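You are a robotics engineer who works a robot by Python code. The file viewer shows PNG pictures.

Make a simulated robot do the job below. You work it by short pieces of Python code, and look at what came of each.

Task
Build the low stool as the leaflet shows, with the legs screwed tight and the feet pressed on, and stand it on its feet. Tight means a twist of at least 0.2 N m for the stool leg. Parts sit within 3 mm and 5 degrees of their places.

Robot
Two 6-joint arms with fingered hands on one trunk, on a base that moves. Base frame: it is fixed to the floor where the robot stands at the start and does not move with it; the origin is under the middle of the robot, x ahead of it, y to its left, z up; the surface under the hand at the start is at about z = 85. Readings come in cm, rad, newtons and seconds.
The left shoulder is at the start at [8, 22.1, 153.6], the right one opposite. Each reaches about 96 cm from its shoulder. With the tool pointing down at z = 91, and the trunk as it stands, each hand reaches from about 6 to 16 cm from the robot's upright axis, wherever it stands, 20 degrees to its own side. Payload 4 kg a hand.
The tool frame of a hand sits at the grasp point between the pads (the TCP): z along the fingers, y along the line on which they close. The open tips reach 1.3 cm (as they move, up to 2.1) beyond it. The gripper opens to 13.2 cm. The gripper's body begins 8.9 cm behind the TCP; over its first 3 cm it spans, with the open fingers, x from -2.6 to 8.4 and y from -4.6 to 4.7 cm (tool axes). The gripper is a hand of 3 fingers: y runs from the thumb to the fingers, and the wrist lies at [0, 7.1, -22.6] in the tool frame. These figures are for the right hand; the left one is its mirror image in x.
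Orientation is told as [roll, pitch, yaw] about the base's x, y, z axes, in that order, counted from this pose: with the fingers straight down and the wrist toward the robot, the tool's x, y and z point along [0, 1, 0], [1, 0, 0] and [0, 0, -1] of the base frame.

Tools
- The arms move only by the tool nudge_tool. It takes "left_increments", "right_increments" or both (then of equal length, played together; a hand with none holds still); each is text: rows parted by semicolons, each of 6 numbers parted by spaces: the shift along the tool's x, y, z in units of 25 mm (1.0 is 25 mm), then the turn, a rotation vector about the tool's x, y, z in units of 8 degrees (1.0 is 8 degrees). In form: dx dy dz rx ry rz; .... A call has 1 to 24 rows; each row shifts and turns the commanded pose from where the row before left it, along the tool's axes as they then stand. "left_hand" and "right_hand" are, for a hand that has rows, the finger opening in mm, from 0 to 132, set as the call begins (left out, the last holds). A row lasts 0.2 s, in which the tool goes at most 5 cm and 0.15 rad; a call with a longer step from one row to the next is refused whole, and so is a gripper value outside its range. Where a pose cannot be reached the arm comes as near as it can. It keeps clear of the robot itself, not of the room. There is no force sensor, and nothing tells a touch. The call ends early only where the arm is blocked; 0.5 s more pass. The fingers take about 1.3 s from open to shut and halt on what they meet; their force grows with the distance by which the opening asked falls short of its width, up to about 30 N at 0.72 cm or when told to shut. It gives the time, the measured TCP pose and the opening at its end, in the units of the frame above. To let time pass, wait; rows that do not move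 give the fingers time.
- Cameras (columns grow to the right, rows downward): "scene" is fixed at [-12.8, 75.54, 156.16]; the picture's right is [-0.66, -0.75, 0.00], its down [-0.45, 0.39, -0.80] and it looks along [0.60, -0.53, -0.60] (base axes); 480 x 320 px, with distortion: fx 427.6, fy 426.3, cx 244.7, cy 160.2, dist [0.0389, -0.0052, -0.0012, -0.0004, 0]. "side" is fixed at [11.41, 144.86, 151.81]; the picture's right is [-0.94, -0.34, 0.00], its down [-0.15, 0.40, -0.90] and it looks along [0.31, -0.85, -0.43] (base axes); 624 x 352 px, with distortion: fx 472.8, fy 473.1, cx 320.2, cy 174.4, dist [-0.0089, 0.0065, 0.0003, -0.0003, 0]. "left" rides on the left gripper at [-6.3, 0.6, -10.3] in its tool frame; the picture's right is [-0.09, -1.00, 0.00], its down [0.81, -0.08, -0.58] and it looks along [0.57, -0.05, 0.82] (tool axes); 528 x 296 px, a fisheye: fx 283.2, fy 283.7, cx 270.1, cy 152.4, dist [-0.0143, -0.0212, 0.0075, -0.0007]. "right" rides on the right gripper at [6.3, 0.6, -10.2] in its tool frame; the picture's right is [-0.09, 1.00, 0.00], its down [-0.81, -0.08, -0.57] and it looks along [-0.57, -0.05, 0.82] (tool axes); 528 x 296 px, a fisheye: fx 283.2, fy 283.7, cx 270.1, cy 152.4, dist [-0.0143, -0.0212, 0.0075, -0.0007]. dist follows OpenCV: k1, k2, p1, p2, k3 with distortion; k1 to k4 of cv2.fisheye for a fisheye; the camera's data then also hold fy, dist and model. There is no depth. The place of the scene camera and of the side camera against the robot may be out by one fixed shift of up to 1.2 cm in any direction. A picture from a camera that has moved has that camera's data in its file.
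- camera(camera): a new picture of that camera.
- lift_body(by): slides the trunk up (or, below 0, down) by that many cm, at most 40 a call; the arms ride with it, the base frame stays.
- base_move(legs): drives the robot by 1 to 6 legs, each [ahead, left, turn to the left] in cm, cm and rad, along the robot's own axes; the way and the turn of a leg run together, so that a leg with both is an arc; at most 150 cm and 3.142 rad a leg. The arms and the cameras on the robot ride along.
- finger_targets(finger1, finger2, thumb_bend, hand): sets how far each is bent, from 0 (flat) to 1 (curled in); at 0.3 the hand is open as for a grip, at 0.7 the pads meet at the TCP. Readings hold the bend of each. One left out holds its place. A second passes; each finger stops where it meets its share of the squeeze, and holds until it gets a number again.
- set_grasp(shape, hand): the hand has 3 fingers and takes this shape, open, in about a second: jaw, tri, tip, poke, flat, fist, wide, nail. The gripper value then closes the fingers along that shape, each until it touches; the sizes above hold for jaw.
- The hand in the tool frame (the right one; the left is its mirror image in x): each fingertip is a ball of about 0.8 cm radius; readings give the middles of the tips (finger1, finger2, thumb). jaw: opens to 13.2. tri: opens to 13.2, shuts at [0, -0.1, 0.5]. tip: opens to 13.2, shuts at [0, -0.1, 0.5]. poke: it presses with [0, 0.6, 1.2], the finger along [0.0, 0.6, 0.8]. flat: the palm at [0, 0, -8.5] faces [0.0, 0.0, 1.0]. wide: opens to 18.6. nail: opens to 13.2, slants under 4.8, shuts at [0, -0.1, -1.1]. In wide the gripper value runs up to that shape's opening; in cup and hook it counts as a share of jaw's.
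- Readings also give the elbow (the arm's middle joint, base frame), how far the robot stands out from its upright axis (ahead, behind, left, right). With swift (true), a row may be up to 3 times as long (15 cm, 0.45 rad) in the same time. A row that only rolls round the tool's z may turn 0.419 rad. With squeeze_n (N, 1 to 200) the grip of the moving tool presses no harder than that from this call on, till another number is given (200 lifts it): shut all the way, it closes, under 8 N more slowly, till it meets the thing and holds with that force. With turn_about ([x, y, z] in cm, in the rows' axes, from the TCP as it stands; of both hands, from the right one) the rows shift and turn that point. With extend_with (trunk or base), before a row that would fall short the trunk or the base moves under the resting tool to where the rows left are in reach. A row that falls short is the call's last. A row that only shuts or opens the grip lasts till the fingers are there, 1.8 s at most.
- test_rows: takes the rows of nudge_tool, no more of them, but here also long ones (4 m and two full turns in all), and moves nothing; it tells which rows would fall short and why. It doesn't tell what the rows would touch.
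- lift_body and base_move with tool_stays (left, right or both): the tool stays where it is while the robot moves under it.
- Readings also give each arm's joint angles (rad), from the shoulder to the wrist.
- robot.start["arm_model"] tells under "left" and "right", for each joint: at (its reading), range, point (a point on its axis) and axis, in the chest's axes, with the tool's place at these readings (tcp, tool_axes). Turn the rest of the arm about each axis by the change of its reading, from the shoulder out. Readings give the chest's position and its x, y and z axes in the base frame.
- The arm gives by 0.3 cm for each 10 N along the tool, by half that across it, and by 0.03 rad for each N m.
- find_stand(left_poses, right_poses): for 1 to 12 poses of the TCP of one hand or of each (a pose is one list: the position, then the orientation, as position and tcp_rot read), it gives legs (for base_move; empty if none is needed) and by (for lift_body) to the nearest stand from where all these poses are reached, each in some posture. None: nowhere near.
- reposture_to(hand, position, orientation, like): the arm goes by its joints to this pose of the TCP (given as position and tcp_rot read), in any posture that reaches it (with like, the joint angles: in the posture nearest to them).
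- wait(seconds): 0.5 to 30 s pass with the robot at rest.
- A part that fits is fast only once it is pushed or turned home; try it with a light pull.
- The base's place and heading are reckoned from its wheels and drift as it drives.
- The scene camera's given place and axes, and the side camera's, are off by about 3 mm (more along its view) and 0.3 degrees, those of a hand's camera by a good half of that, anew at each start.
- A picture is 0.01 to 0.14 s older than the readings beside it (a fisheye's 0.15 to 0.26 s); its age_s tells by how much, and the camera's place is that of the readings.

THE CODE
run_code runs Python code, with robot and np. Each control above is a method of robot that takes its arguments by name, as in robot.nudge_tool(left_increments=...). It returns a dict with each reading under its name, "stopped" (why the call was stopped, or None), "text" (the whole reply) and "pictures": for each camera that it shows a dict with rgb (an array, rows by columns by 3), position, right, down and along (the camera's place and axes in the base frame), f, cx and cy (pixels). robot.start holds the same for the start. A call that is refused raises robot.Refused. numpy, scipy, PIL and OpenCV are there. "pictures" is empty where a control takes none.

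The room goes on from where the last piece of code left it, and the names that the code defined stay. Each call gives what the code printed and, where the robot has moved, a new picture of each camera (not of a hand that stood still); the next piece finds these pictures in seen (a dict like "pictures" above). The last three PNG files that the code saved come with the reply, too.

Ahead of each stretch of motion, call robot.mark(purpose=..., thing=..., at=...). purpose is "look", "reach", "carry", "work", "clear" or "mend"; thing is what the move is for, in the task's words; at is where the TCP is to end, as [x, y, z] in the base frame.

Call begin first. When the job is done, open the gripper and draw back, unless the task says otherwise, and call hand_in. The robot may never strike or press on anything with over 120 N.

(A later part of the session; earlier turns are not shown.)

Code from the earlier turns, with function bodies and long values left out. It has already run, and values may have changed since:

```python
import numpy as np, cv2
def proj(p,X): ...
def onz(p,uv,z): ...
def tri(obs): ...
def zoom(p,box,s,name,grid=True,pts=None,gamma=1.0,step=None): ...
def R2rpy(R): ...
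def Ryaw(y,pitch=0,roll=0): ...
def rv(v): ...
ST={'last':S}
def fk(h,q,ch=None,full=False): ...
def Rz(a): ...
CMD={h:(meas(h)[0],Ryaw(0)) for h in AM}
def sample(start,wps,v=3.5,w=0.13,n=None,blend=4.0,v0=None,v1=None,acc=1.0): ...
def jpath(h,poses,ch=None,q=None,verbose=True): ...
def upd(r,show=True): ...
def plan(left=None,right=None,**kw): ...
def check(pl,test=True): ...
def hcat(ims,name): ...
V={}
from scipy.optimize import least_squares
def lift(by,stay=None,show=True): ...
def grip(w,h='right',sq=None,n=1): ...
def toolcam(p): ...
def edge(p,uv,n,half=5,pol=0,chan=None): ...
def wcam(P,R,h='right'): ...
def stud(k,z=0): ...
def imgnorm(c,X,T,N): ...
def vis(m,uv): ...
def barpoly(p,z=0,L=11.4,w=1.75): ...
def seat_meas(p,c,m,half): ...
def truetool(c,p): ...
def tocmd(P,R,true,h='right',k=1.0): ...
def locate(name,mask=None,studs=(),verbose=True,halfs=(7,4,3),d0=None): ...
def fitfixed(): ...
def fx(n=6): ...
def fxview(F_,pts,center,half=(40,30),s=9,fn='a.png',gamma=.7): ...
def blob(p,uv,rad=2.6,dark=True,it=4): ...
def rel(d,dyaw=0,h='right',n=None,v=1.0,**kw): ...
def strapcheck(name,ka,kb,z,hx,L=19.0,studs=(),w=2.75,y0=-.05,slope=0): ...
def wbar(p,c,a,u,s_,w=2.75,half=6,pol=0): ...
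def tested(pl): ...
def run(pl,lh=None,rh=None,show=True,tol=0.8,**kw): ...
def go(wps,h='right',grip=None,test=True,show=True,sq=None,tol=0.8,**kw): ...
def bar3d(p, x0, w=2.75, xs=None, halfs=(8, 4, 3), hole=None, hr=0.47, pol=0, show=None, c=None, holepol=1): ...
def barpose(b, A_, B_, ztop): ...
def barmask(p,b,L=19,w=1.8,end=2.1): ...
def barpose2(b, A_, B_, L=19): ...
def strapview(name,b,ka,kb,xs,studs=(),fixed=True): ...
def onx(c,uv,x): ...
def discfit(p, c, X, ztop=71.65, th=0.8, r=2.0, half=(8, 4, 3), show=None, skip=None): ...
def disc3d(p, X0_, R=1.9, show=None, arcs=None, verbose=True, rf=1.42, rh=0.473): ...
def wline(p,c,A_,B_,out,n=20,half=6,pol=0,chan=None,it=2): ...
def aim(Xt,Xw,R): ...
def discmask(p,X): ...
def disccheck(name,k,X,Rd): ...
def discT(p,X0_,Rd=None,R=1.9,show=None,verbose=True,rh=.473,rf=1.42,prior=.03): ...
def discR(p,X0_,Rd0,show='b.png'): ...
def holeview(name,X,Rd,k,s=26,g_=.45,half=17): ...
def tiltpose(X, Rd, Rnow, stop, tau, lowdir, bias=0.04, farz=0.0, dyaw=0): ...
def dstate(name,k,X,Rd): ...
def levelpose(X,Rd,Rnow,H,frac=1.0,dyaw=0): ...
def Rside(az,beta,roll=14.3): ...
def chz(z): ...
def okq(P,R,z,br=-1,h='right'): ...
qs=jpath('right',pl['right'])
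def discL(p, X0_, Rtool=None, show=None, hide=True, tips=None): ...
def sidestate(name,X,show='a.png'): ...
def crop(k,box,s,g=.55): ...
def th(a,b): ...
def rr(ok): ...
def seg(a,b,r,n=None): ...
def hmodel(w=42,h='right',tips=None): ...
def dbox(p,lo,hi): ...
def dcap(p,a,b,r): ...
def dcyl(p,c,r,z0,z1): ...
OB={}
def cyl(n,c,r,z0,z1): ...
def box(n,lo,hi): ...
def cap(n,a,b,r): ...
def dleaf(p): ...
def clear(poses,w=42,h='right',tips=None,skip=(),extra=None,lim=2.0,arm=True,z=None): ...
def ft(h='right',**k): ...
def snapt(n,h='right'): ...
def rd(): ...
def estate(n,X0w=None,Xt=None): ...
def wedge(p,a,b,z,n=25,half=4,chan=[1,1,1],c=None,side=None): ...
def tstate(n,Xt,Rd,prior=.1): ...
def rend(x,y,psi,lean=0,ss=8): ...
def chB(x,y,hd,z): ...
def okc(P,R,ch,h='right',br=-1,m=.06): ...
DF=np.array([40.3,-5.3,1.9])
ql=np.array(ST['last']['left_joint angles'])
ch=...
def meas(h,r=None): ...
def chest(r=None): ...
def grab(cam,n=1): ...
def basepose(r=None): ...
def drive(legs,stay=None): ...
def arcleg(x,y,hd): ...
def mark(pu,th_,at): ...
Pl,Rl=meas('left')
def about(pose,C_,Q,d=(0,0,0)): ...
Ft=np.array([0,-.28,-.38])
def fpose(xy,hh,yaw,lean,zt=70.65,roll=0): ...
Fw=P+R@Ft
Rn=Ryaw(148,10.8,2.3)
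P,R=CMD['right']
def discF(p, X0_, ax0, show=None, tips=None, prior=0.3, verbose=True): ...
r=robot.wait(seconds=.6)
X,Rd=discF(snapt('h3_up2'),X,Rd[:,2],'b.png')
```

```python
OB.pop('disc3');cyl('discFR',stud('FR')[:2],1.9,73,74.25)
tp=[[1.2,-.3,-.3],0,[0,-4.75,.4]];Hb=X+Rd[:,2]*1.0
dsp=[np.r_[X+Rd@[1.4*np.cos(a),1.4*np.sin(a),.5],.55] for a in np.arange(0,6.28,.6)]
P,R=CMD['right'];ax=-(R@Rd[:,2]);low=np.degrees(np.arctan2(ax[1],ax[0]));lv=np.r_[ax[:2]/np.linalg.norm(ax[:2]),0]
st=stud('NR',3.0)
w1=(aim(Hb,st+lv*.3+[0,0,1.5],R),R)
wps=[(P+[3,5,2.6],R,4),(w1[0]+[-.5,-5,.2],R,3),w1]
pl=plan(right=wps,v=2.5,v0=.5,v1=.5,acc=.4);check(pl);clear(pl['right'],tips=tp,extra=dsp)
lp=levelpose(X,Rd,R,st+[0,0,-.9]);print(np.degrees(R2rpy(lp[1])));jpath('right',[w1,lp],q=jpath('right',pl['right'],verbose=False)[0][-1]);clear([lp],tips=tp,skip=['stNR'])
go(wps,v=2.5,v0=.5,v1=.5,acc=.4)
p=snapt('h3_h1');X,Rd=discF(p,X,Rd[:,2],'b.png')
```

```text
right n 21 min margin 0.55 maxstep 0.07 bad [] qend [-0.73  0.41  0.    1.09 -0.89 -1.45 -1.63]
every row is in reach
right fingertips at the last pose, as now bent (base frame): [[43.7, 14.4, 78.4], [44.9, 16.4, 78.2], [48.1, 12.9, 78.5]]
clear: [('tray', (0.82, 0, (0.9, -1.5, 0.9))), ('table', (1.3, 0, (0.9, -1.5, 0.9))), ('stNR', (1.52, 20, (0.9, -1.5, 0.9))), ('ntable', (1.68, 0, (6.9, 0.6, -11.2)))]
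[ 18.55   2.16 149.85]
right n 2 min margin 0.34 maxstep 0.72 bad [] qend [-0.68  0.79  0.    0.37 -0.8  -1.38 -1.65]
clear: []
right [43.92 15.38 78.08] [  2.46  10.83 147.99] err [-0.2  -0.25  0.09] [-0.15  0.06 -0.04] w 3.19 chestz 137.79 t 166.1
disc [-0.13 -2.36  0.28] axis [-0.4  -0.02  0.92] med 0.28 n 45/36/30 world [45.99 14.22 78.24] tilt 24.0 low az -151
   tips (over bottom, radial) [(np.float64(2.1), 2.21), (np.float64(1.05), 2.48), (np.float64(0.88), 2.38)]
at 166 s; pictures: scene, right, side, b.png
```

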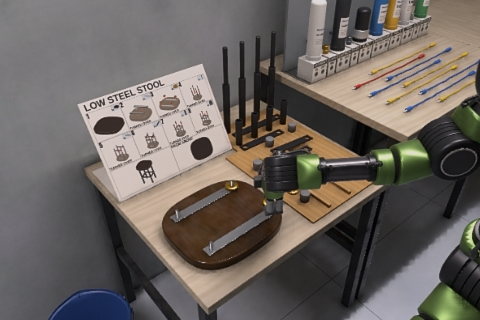

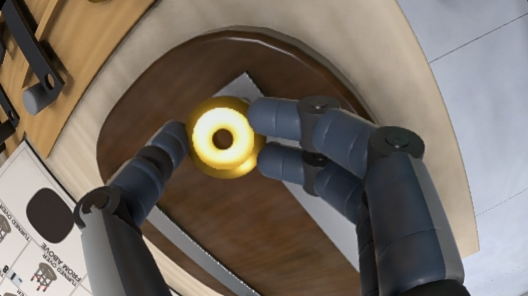

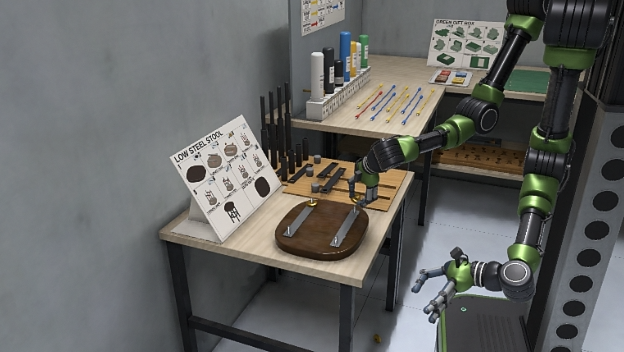

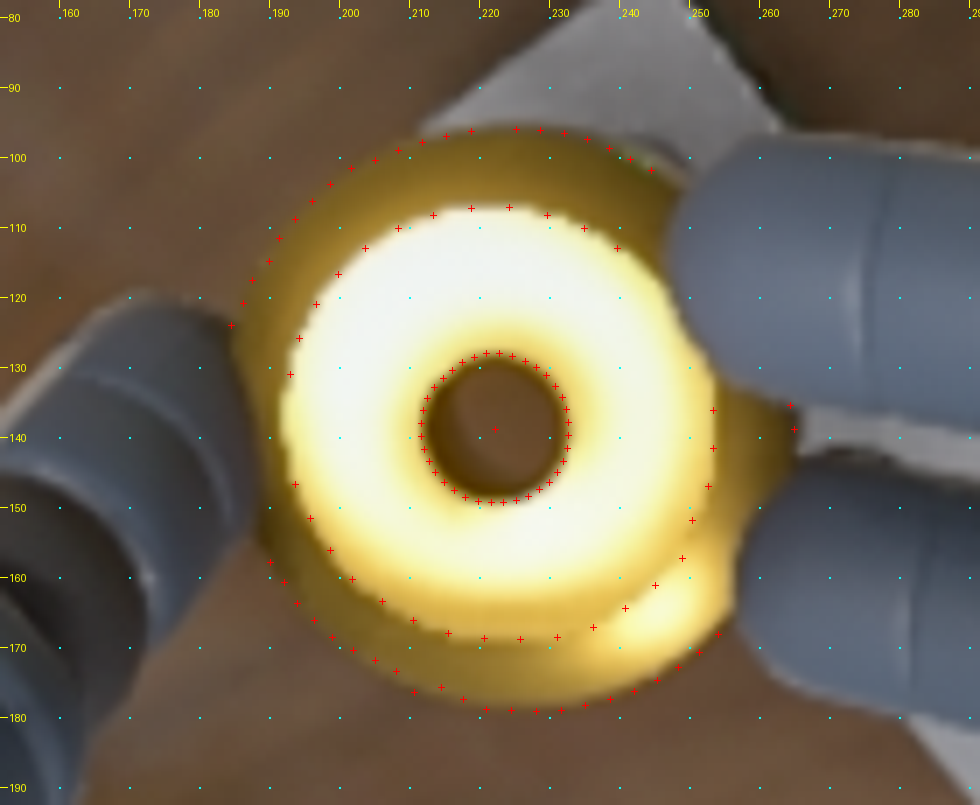

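```python
c,tt=locate('h3_h1',discmask(p,X))
zoom(p,(0,0,528,296),2.5,'a.png',pts=np.r_[p['edges'],proj(c,np.array([stud('NR',3),stud('NR',.4),stud('FR',3)]))],grid=False)
def through(p,X,Rd,show=None):
    # refine the tilt from the far rim of the hole, seen through it
    c=toolcam(p);a_=np.radians(np.arange(0,360,10.));N=np.c_[np.cos(a_),np.sin(a_),0*a_];T=np.cross([0,0,1],N);x=np.zeros(2);top=proj(c,X+.473*N@Rd.T).astype(np.float32)
    for h in (3,2):
        F=Rd@rv(np.r_[x,0]);a,n=imgnorm(c,X+(.473*N+[0,0,1])@F.T,T@F.T,N@F.T);k=np.array([cv2.pointPolygonTest(top.reshape(-1,1,2),(float(u),float(v)),True)>2.2 for u,v in a])
        e=[edge(p,a[i],n[i],h,1,chan=[0,0,-1.]) for i in range(len(a))];uv=np.array([y[0] for y in e]);k&=np.array([y[1] for y in e])>1.5
        x=least_squares(lambda x:np.r_[((proj(c,X+(.473*N+[0,0,1])@(Rd@rv(np.r_[x,0])).T)-uv)*n).sum(1)[k]/.3,x/.1],x,loss='cauchy').x
    F=Rd@rv(np.r_[x,0]);print('through',k.sum(),np.degrees(x),F[:,2])
    if show:u=proj(c,X).astype(int);zoom(p,(u[0]-17,u[1]-19,u[0]+17,u[1]+15),24,show,pts=uv[k],gamma=.55,step=5)
    return F
Rd2=through(p,X,Rd,'b.png');through(V['h3_up2'],*discF(V['h3_up2'],X,Rd[:,2],verbose=False))
print('hole bottom - stud top',tt[0]+tt[1]@(X+Rd2[:,2])-st)
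for dy in (0,12,25):
    for fr_ in (.75,1):
        lp=levelpose(X,Rd2,CMD['right'][1],st+[0,0,-1],frac=fr_,dyaw=dy);q=okq(*lp,137.8);print(dy,fr_,np.degrees(R2rpy(lp[1])),q)
```

```text
loc h3_h1 n 58 0 med 0.07 d [ 0.03  0.45 -0.07] [ 0.03 -0.    0.24] sd [0.1  0.05 0.1 ] tool [44.09 15.89 78.05] [  2.53  10.74 148.25]
through 11 [-0.58 -1.4 ] [-0.42 -0.01  0.91]
through 12 [ 4.96 -3.19] [-0.37 -0.05  0.93]
hole bottom - stud top [-0.15  0.19  1.45]
0 0.75 [ 19.13   2.23 149.93] None
0 1 [ 24.66  -0.71 150.  ] None
12 0.75 [ 19.13   2.23 161.93] [-0.7   0.6   0.    0.73 -0.82 -1.37 -1.9 ]
12 1 [ 24.66  -0.71 162.  ] None
25 0.75 [ 19.13   2.23 174.93] [-0.71  0.47  0.    0.94 -0.81 -1.27 -2.12]
25 1 [ 24.66  -0.71 175.  ] [-0.71  0.58  0.    0.75 -0.81 -1.3  -2.13]
at 166 s; pictures: a.png, b.png
```

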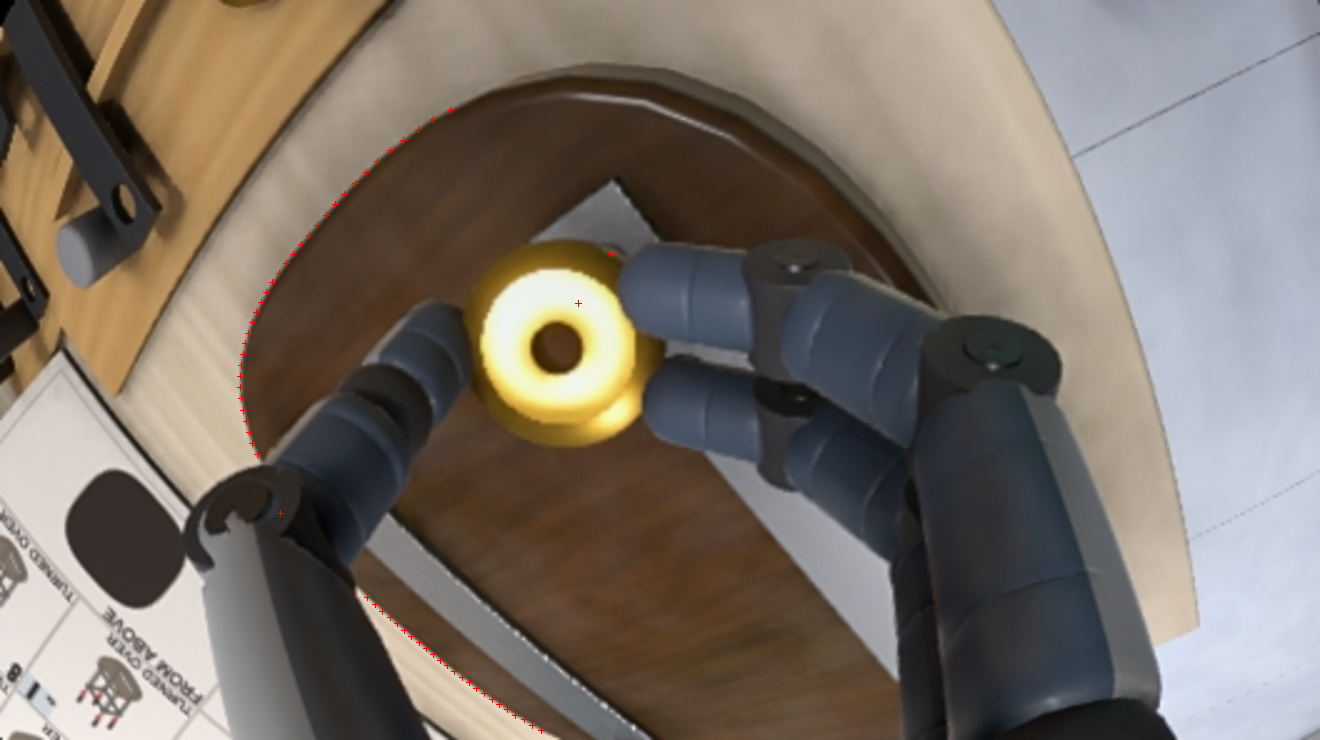

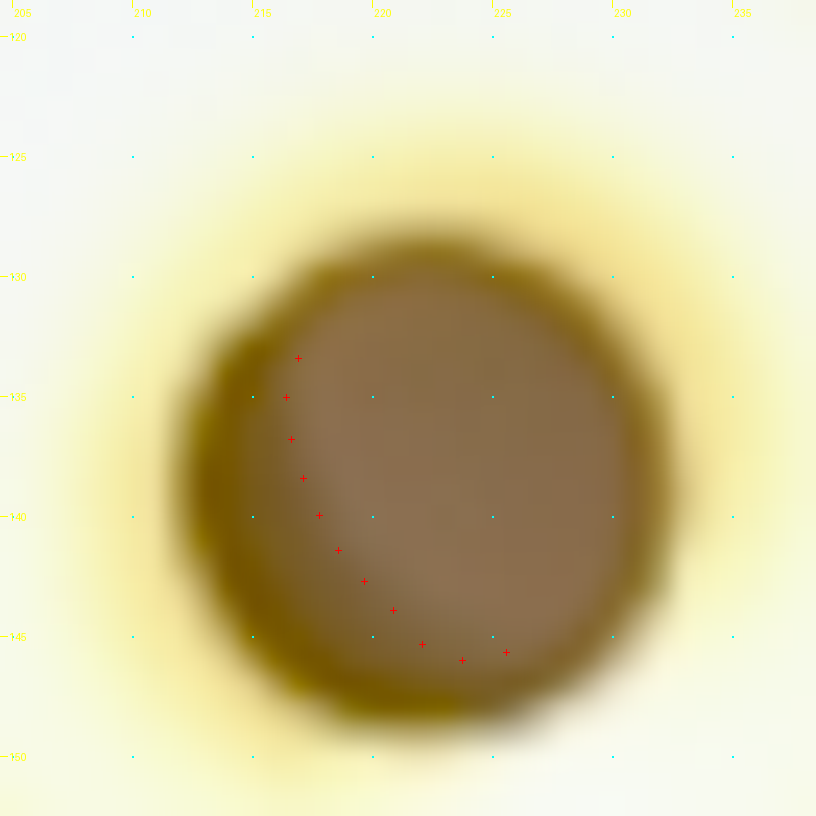

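```python
Rd=Rd2
def dpose(X,Rd,Rnow,H,tau,dyaw=0,lowdir=None):
    a0=Rz(dyaw)@Rnow@Rd[:,2];l=-a0*[1,1,0];l/=np.linalg.norm(l)
    if lowdir is not None:l=np.array([np.cos(np.radians(lowdir)),np.sin(np.radians(lowdir)),0])
    t=np.radians(tau);ax=np.array([0,0,-1.])*np.cos(t)-l*np.sin(t);v=np.cross(a0,ax);R=rv(v/max(np.linalg.norm(v),1e-9)*np.arctan2(np.linalg.norm(v),a0@ax))@Rz(dyaw)@Rnow
    H=H(l) if callable(H) else H
    return np.array(H)-R@(X+Rd[:,2]),R,l
Pn,Rn,lv=dpose(X,Rd,tt[1],lambda l:st+l*.3+[0,0,.45],18,20)
go([tocmd(Pn,Rn,tt)],v=.8,w=.13,v1=.3)
def look(n,k,studs=()):
    global X,Rd,c,tt,p
    p=snapt(n);X,Rd=discF(p,X,Rd[:,2]);Rd=through(p,X,Rd);c,tt=locate(n,discmask(p,X),studs=studs)
    H=tt[0]+tt[1]@(X+Rd[:,2])-stud(k,3);ax=-(tt[1]@Rd[:,2]);l=ax*[1,1,0]/np.linalg.norm(ax[:2])
    print('hole-stud',H,'along low %.2f side %.2f'%(H@l,H@np.cross([0,0,1],l)),'tilt %.1f low %.0f'%(np.degrees(np.arccos(ax[2])),np.degrees(np.arctan2(l[1],l[0]))))
    hcat([holeview(n,X,Rd,k,s=22),zoom(p,(110,40,330,230),3.9,None,pts=proj(c,np.array([stud(k,3),stud(k,.4)])),grid=False,gamma=.8)],'a.png')
look('h3_h2','NR')
```

```text
right [44.01 14.3  77.31] [  8.25   8.31 169.08] err [ 0.03 -0.09  0.14] [ 0.16 -0.52  0.11] w 3.19 chestz 137.79 t 167.3
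disc [-0.11 -2.34  0.25] axis [-0.39 -0.02  0.92] med 0.23 n 44/36/30 world [46.33 13.93 77.39] tilt 17.3 low az -134
   tips (over bottom, radial) [(np.float64(2.05), 2.2), (np.float64(1.02), 2.47), (np.float64(0.84), 2.4)]
through 11 [ 5.31 -3.  ] [-0.43 -0.12  0.89]
loc h3_h2 n 45 0 med 0.06 d [ 0.06  0.35 -0.04] [0.06 0.02 0.06] sd [0.11 0.05 0.1 ] tool [44.   14.74 77.39] [  8.33   8.16 168.96]
hole-stud [-0.04 -0.17  0.69] along low 0.14 side 0.11 tilt 22.8 low -141
at 167 s; pictures: scene, right, side, a.png
```

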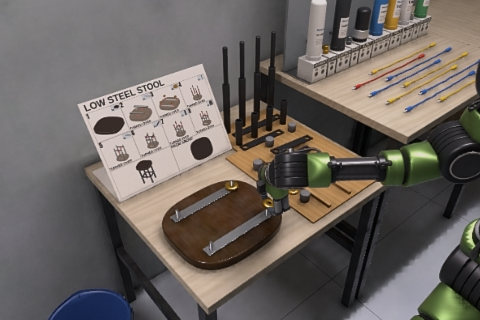

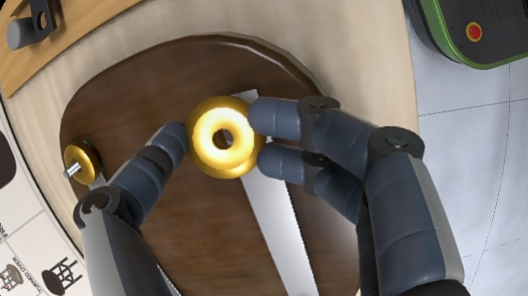

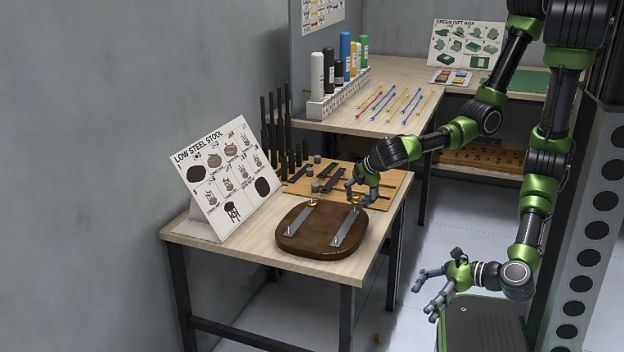

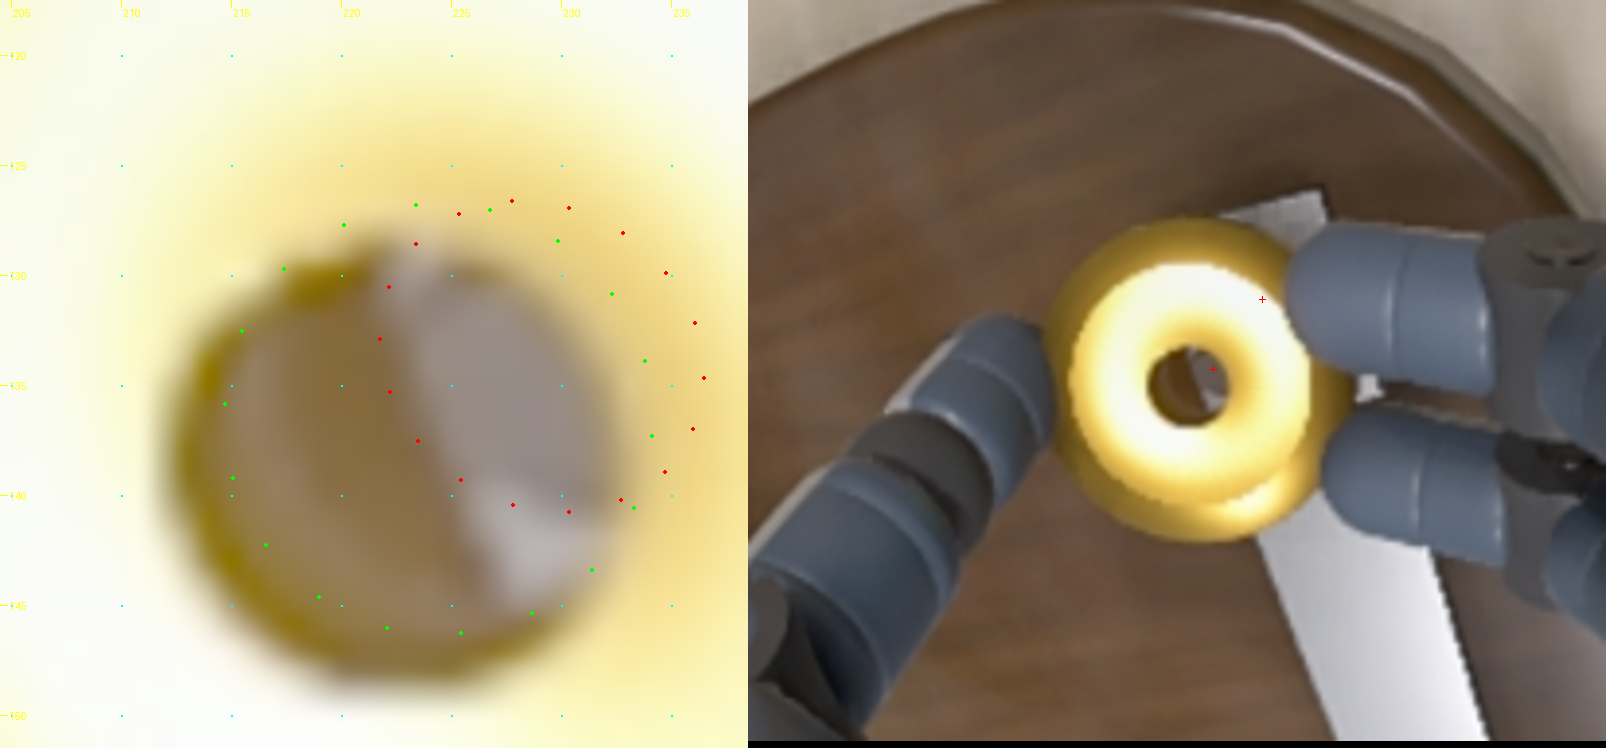

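```python
def axF(ax):
    ax=np.array(ax,float)/np.linalg.norm(ax);e1=np.cross([0,1.,0],ax);e1/=np.linalg.norm(e1);return np.c_[e1,np.cross(ax,e1),ax]
Rd=axF([-.41,-.015,.91]);H=tt[0]+tt[1]@(X+Rd[:,2])-st;ax=-(tt[1]@Rd[:,2]);lv=ax*[1,1,0]/np.linalg.norm(ax[:2]);print(H,H@lv,H@np.cross([0,0,1],lv),np.degrees(np.arccos(ax[2])))
P,R=CMD['right']
wps=[(P-H+lv*.3+[0,0,.25],R,.05),(P-H+lv*.3+[0,0,-.25],R,.05),(P-H-lv*.1+[0,0,-.3],R)]
go(wps,v=.35,v0=.35,v1=.25)
def look(n,k,studs=()):
    global X,Rd,c,tt,p,H,lv
    p=snapt(n);X,Rd=discF(p,X,Rd[:,2]);c,tt=locate(n,discmask(p,X),studs=studs)
    H=tt[0]+tt[1]@(X+Rd[:,2])-stud(k,3);ax=-(tt[1]@Rd[:,2]);lv=ax*[1,1,0]/np.linalg.norm(ax[:2])
    print('hole-stud',H,'along low %.2f side %.2f'%(H@lv,H@np.cross([0,0,1],lv)),'tilt %.1f low %.0f'%(np.degrees(np.arccos(ax[2])),np.degrees(np.arctan2(lv[1],lv[0]))))
    hcat([holeview(n,X,Rd,k,s=22),zoom(p,(110,40,330,230),3.9,None,pts=proj(c,np.array([stud(k,3),stud(k,.4)])),grid=False,gamma=.8)],'a.png')
look('h3_h3','NR')
```

```text
[-0.14 -0.17  0.66] 0.22473125929116503 0.002811434250624417 18.255559733016064
right [44.22 14.5  76.25] [  8.37   8.31 168.97] err [ 0.04 -0.14  0.04] [ 0.04 -0.5  -0.02] w 3.19 chestz 137.83 t 168.7
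disc [-0.07 -2.35  0.08] axis [-0.36  0.03  0.93] med 0.22 n 46/36/32 world [46.53 14.11 76.5 ] tilt 14.7 low az -128
   tips (over bottom, radial) [(np.float64(1.85), 2.41), (np.float64(0.87), 2.51), (np.float64(0.85), 2.3)]
loc h3_h3 n 44 0 med 0.09 d [-0.03  0.37 -0.02] [0.14 0.   0.17] sd [0.11 0.05 0.1 ] tool [44.2  14.78 76.38] [  8.3    8.24 169.08]
hole-stud [ 0.   -0.18 -0.19] along low 0.15 side 0.11 tilt 14.7 low -127
at 169 s; pictures: scene, right, side, a.png
```

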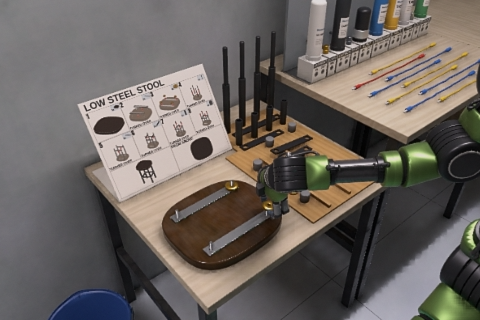

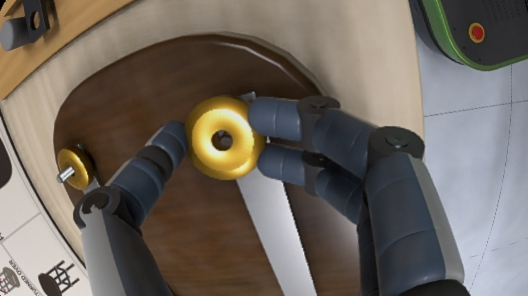

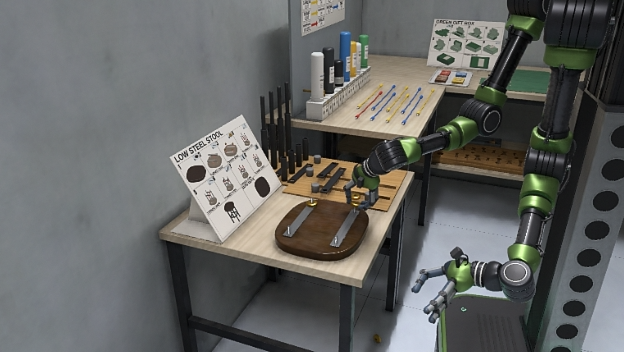

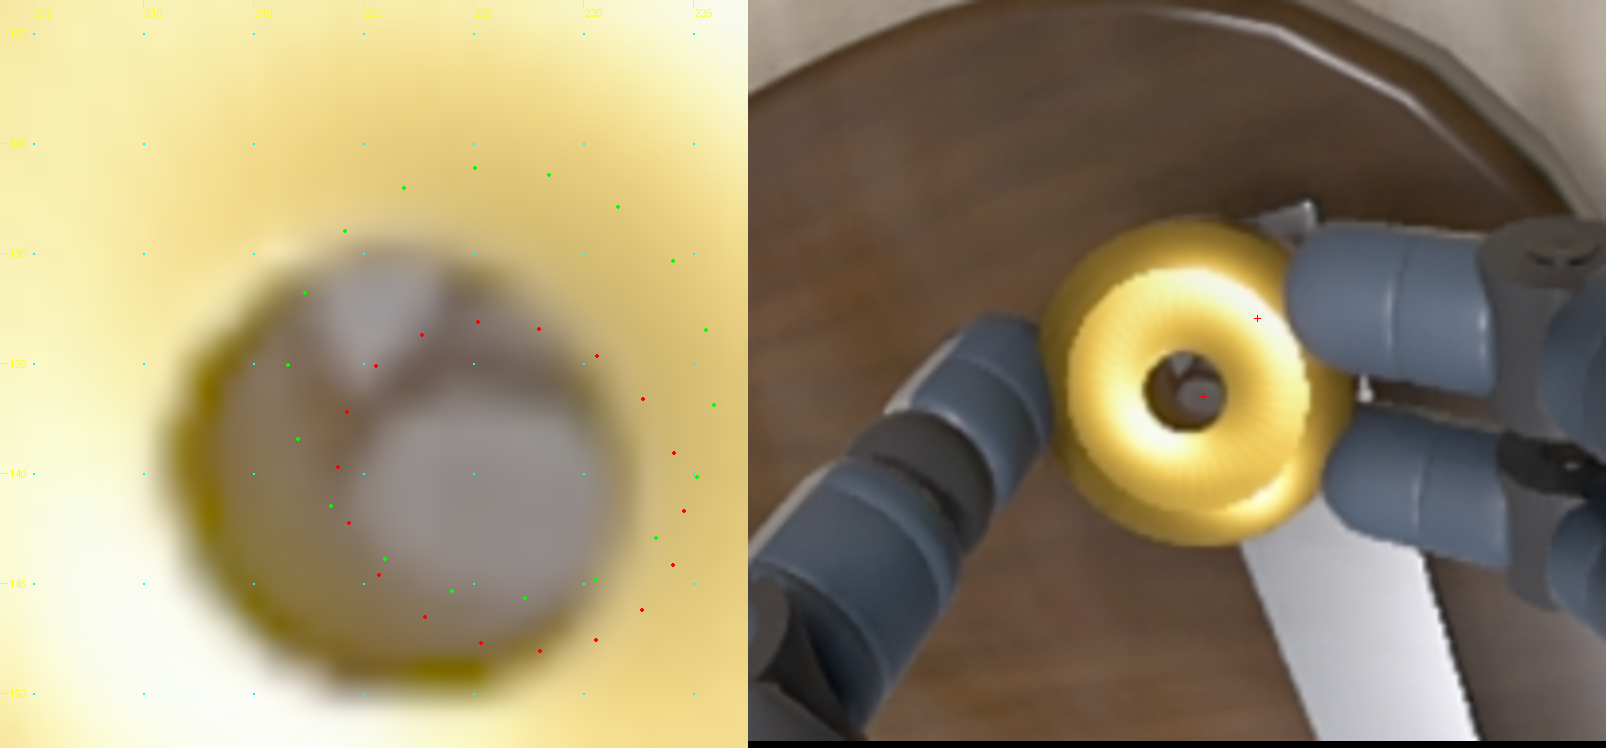

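```python
P,R=CMD['right'];Hc=P+R@(X+Rd[:,2]);sh=-H*[1,1,0]*1.15
a1=dpose(X,Rd,R,Hc+sh+[0,0,-.08],11,1);a2=dpose(X,Rd,R,Hc+sh+[0,0,-.35],4,3);a3=dpose(X,Rd,R,Hc+sh+[0,0,-.8],1.5,4)
wps=[(*a1[:2],.05),(*a2[:2],.05),a3[:2]];jpath('right',wps)
go(wps,v=.4,w=.08,v0=.35,v1=.3)
look('h3_h4','NR')
```

```text
Traceback (most recent call last):
  File "code134", line 3, in <module>
    wps=[(*a1[:2],.05),(*a2[:2],.05),a3[:2]];jpath('right',wps)
                                             ~~~~~^^^^^^^^^^^^^
  File "code8", line 44, in jpath
    for i,(P,R) in enumerate(poses):
          ^^^^^
ValueError: too many values to unpack (expected 2)
at 169 s; pictures: none, as the robot has not moved
```

```python
jpath('right',[w[:2] for w in wps])
go(wps,v=.4,w=.08,v0=.35,v1=.3)
look('h3_h4','NR')
```

```text
right n 3 min margin 0.73 maxstep 0.14 bad [] qend [-0.71  0.51  0.    0.86 -0.82 -1.27 -2.08]
right [44.36 14.64 75.69] [ 20.05   2.29 173.95] err [ 0.08 -0.21  0.  ] [ 0.01 -0.09 -0.07] w 3.11 chestz 137.81 t 170.1
disc [ 0.06 -2.14 -0.05] axis [-0.37 -0.13  0.92] med 0.29 n 45/36/29 world [46.48 14.37 75.84] tilt 9.9 low az -175
   tips (over bottom, radial) [(np.float64(1.86), 2.15), (np.float64(0.84), 2.49), (np.float64(0.15), 2.38)]
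loc h3_h4 n 77 0 med 0.07 d [ 0.04  0.31 -0.07] [ 0.17 -0.    0.18] sd [0.04 0.04 0.07] tool [44.42 15.08 75.71] [ 19.93   2.44 174.14]
hole-stud [ 0.05  0.06 -0.97] along low -0.06 side -0.05 tilt 10.0 low -174
at 170 s; pictures: scene, right, side, a.png
```

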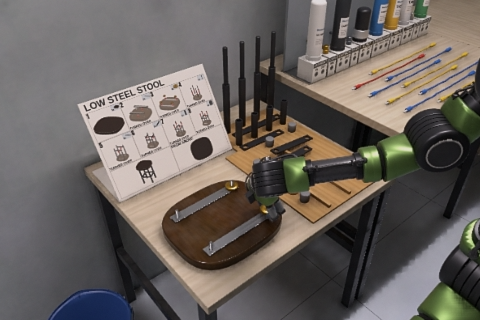

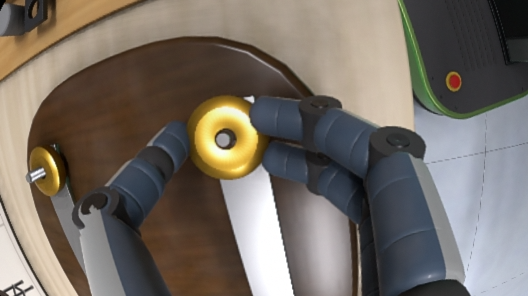

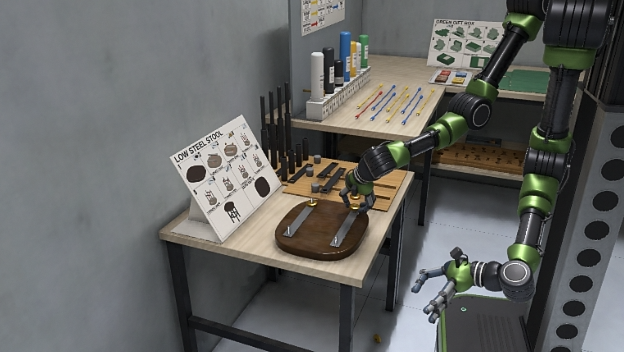

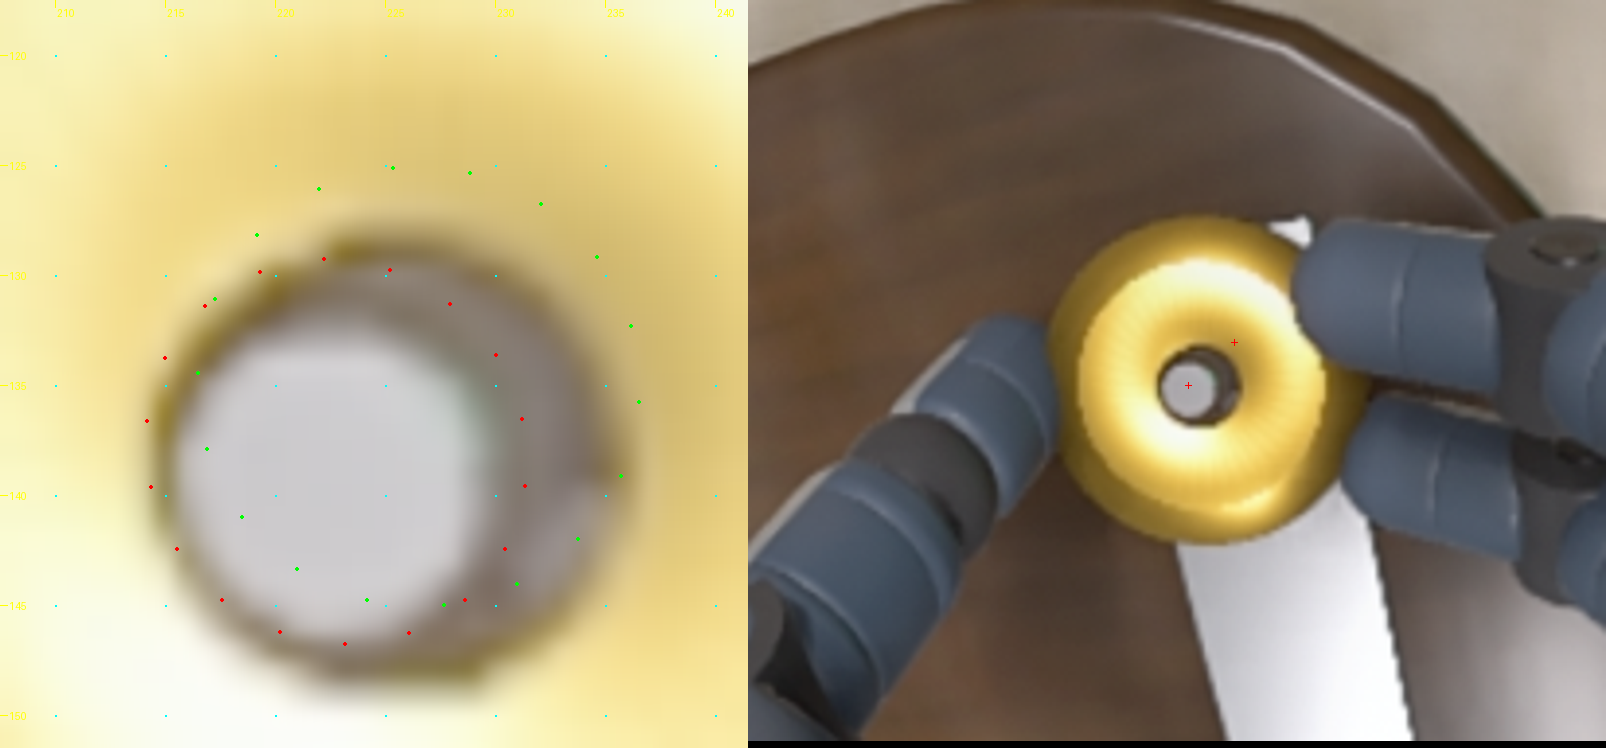

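```python
b0=basepose();cw=wcam(*V['h3_h4']['tcp'])
for z in (25,30):print(z,[np.round(b0[1].T@(onz(cw,uv,z)-b0[0]),1)[:2].tolist() for uv in [(400,3),(412,80),(440,117),(525,100)]])
cw=wcam(*V['h3_cor2']['tcp'])
for z in (25,30):print(z,[np.round(b0[1].T@(onz(cw,uv,z)-b0[0]),1)[:2].tolist() for uv in [(354,5),(365,60),(410,120),(440,130),(500,80)]])
print('stop button',tri([cw,wcam(*V['h3_h4']['tcp'])],[(442,104.5),(454,81)]) if True else 0)
def armclear(poses,ch=None,h='right',q=None,lim=6):
    ch=ch or chest();qs=jpath(h,poses,ch,q,verbose=False)[0];out={}
    for i,qq in enumerate(qs):
        pt=fk(h,qq,ch,True)[2];Sx=np.array(seg(pt[1],pt[3],6)+seg(pt[3],pt[5],4.8)+seg(pt[5],pt[6],4.8))
        for n,f in OB.items():
            d=(f(Sx[:,:3])-Sx[:,3]).min()
            if d<out.get(n,(lim,))[0]:out[n]=(round(float(d),1),i)
    print(' arm:',sorted(out.items(),key=lambda x:x[1][0]));return qs
box('table',(34.5,-30.5,66.8),(105,44,70.15));box('tray',(36.95,-28.8,68),(92,5,70.63));box('tlegNR',(38,-29.5,0),(42,-25,67));box('tlegNL',(38,37,0),(43,42,67))
OB['base']=lambda p:dbox((p-basepose()[0])@basepose()[1],(-29,-25,0),(29,25,28))
Ra=Ryaw(90);Pa=np.array([27.5,-9,70.]);P,R=CMD['right']
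wps=[(P+[-.3,-.3,3.5],R,2),(np.array([33,3,80.]),Ryaw(135,0,5),6),(Pa+[0,0,4],Ra,3),(Pa,Ra)]
Pl,Rl=CMD['left'];wl=[(Pl+[-4,-3,17],Rl)]
pl=plan(right=wps,left=wl,v=3.5,w=.14,v0=.3,acc=.5);check(pl);clear(pl['right'],w=70);qs=armclear(pl['right']);ql=armclear(pl['left'],h='left')
for dz in (-10,-25,-40):
    ch=chz(137.8+dz);clear([(Pa+[0,0,dz],Ra)],w=70,lim=5);armclear([(Pa+[0,0,dz],Ra)],ch,q=qs[-1])
Rb=Ryaw(55);Pb=np.array([36.,-7.5,30.]);ch=chz(97.8);po=sample((Pa+[0,0,-40],Ra),[(Pb,Rb)]);clear(po,w=70,lim=5);q2=armclear(po,ch,q=qs[-1]);print(q2[-1])
ch=chz(78.8);po=sample((Pb+[0,0,-19],Rb),[(DF+[0,0,6],Rb),(DF+[0,0,1.3],Rb)]);clear(po,w=70,lim=5);q3=armclear(po,ch,q=q2[-1]);print(q3[-1])
armclear([(wl[0][0]+[0,0,-59],Rl)],ch,h='left',q=ql[-1]);clear([(wl[0][0]+[0,0,-z],Rl) for z in range(0,60,5)],w=150,h='left',lim=6)
```

```text
25 [[22.8, -7.3], [26.2, 10.8], [20.9, 21.5], [-12.9, 25.5]]
30 [[25.3, -6.6], [28.4, 10.1], [23.5, 19.9], [-7.6, 23.6]]
25 [[20.5, -21.3], [26.0, -9.8], [24.9, 11.8], [18.6, 21.7], [-7.5, 21.8]]
30 [[21.4, -22.7], [26.5, -12.2], [25.5, 7.6], [19.7, 16.6], [-4.1, 16.7]]
Traceback (most recent call last):
  File "code136", line 5, in <module>
    print('stop button',tri([cw,wcam(*V['h3_h4']['tcp'])],[(442,104.5),(454,81)]) if True else 0)
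                        ~~~^^^^^^^^^^^^^^^^^^^^^^^^^^^^^^^^^^^^^^^^^^^^^^^^^^^^^^
TypeError: tri() takes 1 positional argument but 2 were given
at 170 s; pictures: none, as the robot has not moved
```

```python
print('stop button',tri([(cw,(442,104.5)),(wcam(*V['h3_h4']['tcp']),(454,81))]))
def armclear(poses,ch=None,h='right',q=None,lim=6):
    ch=ch or chest();qs=jpath(h,poses,ch,q,verbose=False)[0];out={}
    for i,qq in enumerate(qs):
        pt=fk(h,qq,ch,True)[2];Sx=np.array(seg(pt[1],pt[3],6)+seg(pt[3],pt[5],4.8)+seg(pt[5],pt[6],4.8))
        for n,f in OB.items():
            d=(f(Sx[:,:3])-Sx[:,3]).min()
            if d<out.get(n,(lim,))[0]:out[n]=(round(float(d),1),i)
    print(' arm:',sorted(out.items(),key=lambda x:x[1][0]));return qs
box('table',(34.5,-30.5,66.8),(105,44,70.15));box('tray',(36.95,-28.8,68),(92,5,70.63));box('tlegNR',(38,-29.5,0),(42,-25,67));box('tlegNL',(38,37,0),(43,42,67))
OB['base']=lambda p:dbox((p-basepose()[0])@basepose()[1],(-29,-25,0),(29,25,29))
Ra=Ryaw(90);Pa=np.array([28.5,-9,70.]);P,R=CMD['right']
wps=[(P+[-.3,-.3,3.5],R,2),(np.array([33,3,80.]),Ryaw(135,0,5),6),(Pa+[0,0,4],Ra,3),(Pa,Ra)]
Pl,Rl=CMD['left'];wl=[(Pl+[-4,-3,17],Rl)]
pl=plan(right=wps,left=wl,v=3.5,w=.14,v0=.3,acc=.5);check(pl);clear(pl['right'],w=70);qs=armclear(pl['right']);ql=armclear(pl['left'],h='left')
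for dz in (-10,-25,-40):
    ch=chz(137.8+dz);clear([(Pa+[0,0,dz],Ra)],w=70,lim=5);armclear([(Pa+[0,0,dz],Ra)],ch,q=qs[-1])
Rb=Ryaw(55);Pb=np.array([36.,-7.5,30.]);ch=chz(97.8);po=sample((Pa+[0,0,-40],Ra),[(Pb,Rb)]);clear(po,w=70,lim=5);q2=armclear(po,ch,q=qs[-1]);print(q2[-1])
ch=chz(78.8);po=sample((Pb+[0,0,-19],Rb),[(DF+[0,0,6],Rb),(DF+[0,0,1.3],Rb)]);clear(po,w=70,lim=5);q3=armclear(po,ch,q=q2[-1]);print(q3[-1])
armclear([(wl[0][0]+[0,0,-59],Rl)],ch,h='left',q=ql[-1]);clear([(wl[0][0]+[0,0,-z],Rl) for z in range(0,60,5)],w=150,h='left',lim=6)
```

```text
stop button (array([ 3.4 , 18.37, 25.79]), [array([0.2, 0. ]), array([-0.2, -0. ])])
left n 18 min margin 0.18 maxstep 0.06 bad [] qend [ 1.44 -0.53  0.    2.1   1.37 -1.83  0.1 ]
right n 18 min margin 0.11 maxstep 0.12 bad [] qend [-0.38 -0.17  0.    1.62 -0.6  -1.81 -1.08]
every row is in reach
left fingertips at the last pose, as now bent (base frame): [[13.0, 56.2, 95.7], [11.6, 56.4, 93.5], [16.7, 48.4, 94.5]]
right fingertips at the last pose, as now bent (base frame): [[27.3, -9.3, 70.2], [29.7, -9.1, 70.1], [28.5, -13.7, 69.6]]
clear: [('stNR', (0.73, 0, (0.0, -4.4, 0.4))), ('seat', (1.49, 0, (-1.2, 4.4, 0.5)))]
 arm: []
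 arm: []
clear: [('table', (3.13, 0, (0.0, 1.0, -14.0)))]
 arm: [('table', (4.5, 0)), ('tray', (5.9, 0))]
clear: [('table', (2.0, 0, (0.0, 7.1, -22.6))), ('tray', (4.46, 0, (0.0, 7.1, -22.6)))]
 arm: [('table', (1.2, 0)), ('tray', (3.7, 0))]
clear: []
 arm: []
clear: []
 arm: []
[-0.24  0.12  0.    1.31 -0.39 -2.02 -0.63]
clear: []
 arm: [('base', (4.7, 0))]
[-0.25  0.41  0.    0.64 -0.35 -1.66 -0.48]
 arm: []
clear: []
at 170 s; pictures: scene, side
```

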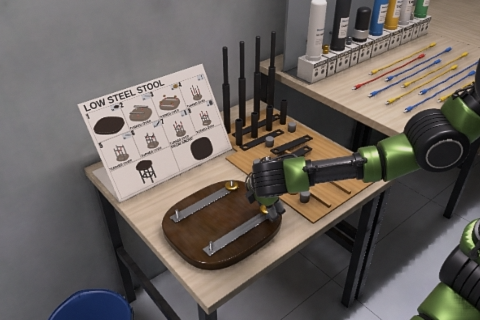

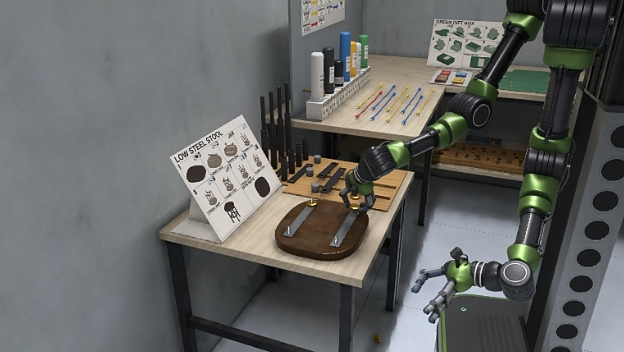

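```python
Pa=np.array([26,-9,70.]);Rb=Ryaw(85);Pb=np.array([35.,-7.5,30.])
ch=chz(97.8);po=sample((Pa+[0,0,-40],Ra),[(Pb,Rb)]);clear(po,w=70,lim=5);q2=armclear(po,ch,q=qs[-1]);print(q2[-1])
ch=chz(78.8);po=[(Pb+[0,0,-19],Rb)]+sample((Pb+[0,0,-19],Rb),[(DF+[0,0,6],Ryaw(55)),(DF+[0,0,1.3],Ryaw(55))]);clear(po,w=70,lim=8);q3=armclear(po,ch,q=q2[-1]);print(q3[0],q3[-1])
mark('clear','disc',P+[-.3,-.3,3.5])
grip(64,sq=20)
go([(P+[-.3,-.3,3.5],R)],v=1.2,v0=.6,v1=1.2)
p=snapt('h3_rel');zoom(p,(110,10,400,230),4,'a.png',gamma=.8)
```

```text
clear: [('base', (3.97, 0, (0.0, -4.4, 0.4)))]
 arm: []
[-0.32  0.02  0.    1.43 -0.6  -1.82 -1.05]
clear: [('base', (4.63, 0, (6.9, 0.6, -11.2)))]
 arm: [('base', (3.3, 0))]
[-0.32  0.02  0.    1.43 -0.6  -1.82 -1.05] [-0.25  0.41  0.    0.64 -0.35 -1.66 -0.48]
right [44.35 14.65 75.72] [ 20.05   2.23 174.01] err [ 0.07 -0.2   0.03] [ 0.02 -0.04 -0.01] w 6.62 chestz 137.81 t 171.7
tips [[1.14, 3.9, 0.48], [-1.18, 3.97, 0.46], [0.01, -4.41, 0.4]] bend [0.51, 0.51, 0.49]
right [44.   14.49 79.29] [ 20.     2.35 173.89] err [ 0.02 -0.06  0.1 ] [ 0.06 -0.16 -0.12] w 6.4 chestz 137.81 t 173.0
at 173 s; pictures: scene, right, side, a.png
```

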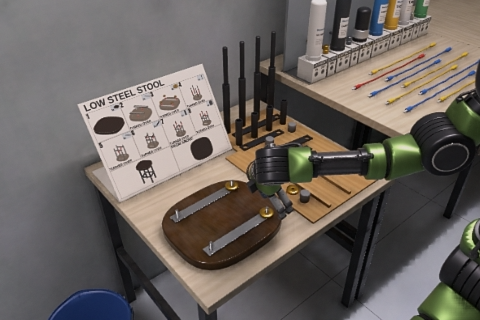

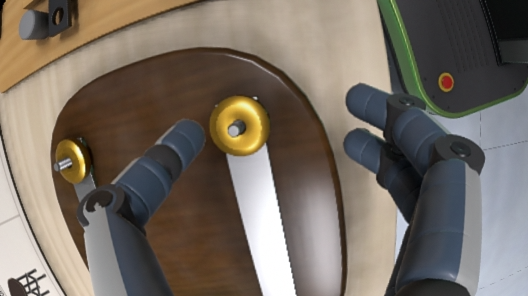

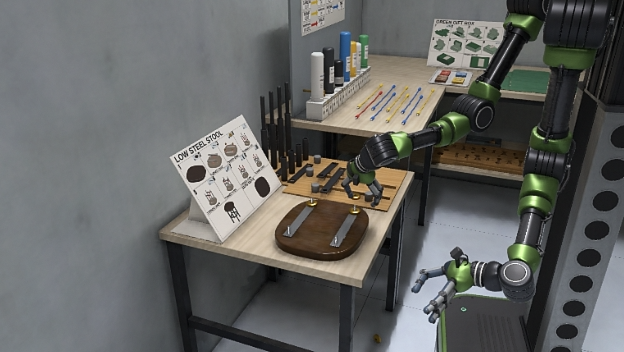

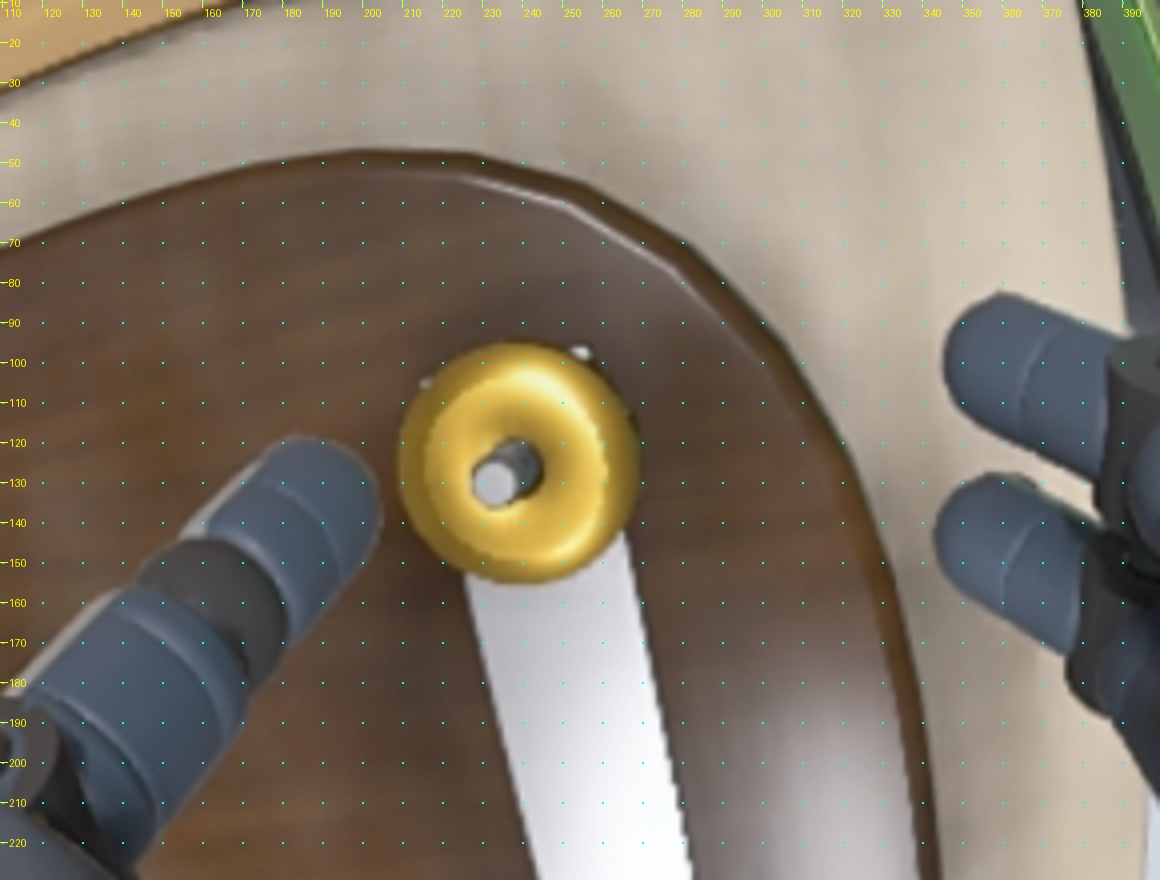

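```python
cyl('discNR',stud('NR')[:2],1.9,73,74.25)
wps=[(np.array([32,3,80.]),Ryaw(135,0,5),6),(Pa+[0,0,4],Ra,3),(Pa,Ra)]
pl=plan(right=wps,left=wl,v=3.5,w=.14);clear(pl['right'],w=64);assert tested(pl)
mark('mend','disc',DF+[0,0,1.3])
run(pl,rh=45,lh=100)
lift(-40)
go([(Pb+[0,0,CMD['right'][0][2]-30],Rb)],v=3)
p=snapt('fl_1');c=wcam(*p['tcp']);u=proj(c,DF).astype(int);print(u);zoom(p,(u[0]-40,u[1]-30,u[0]+40,u[1]+30),12,'a.png',gamma=.6,pts=[proj(c,DF)])
```

```text
clear: []
left [17.35 47.83 94.36] [-76.09  -0.06 116.65] err [-0.24 -0.15  0.32] [ 0.03 -0.18  0.11] w 9.94 chestz 137.86 t 177.0
right [26.34 -9.12 70.25] [ 0.11  0.   90.01] err [ 0.34 -0.12  0.25] [-0.    0.11  0.01] w 4.62 chestz 137.86 t 177.0
left [17.36 47.78 54.52] [-76.03  -0.11 116.77] err [-0.23 -0.2   0.29] [ 0.05 -0.1   0.23] w 9.94 chestz 98.05 t 182.4
right [26.28 -9.03 30.26] [ 0.11  0.   90.01] err [ 0.28 -0.03  0.07] [-0.    0.11  0.01] w 4.62 chestz 98.05 t 182.4
right [35.21 -7.69 30.22] [ 0.17  0.23 85.14] err [ 0.21 -0.19  0.03] [-0.21  0.19  0.14] w 4.62 chestz 98.05 t 183.9
[294  57]
at 184 s; pictures: scene, right, left, side, a.png
```

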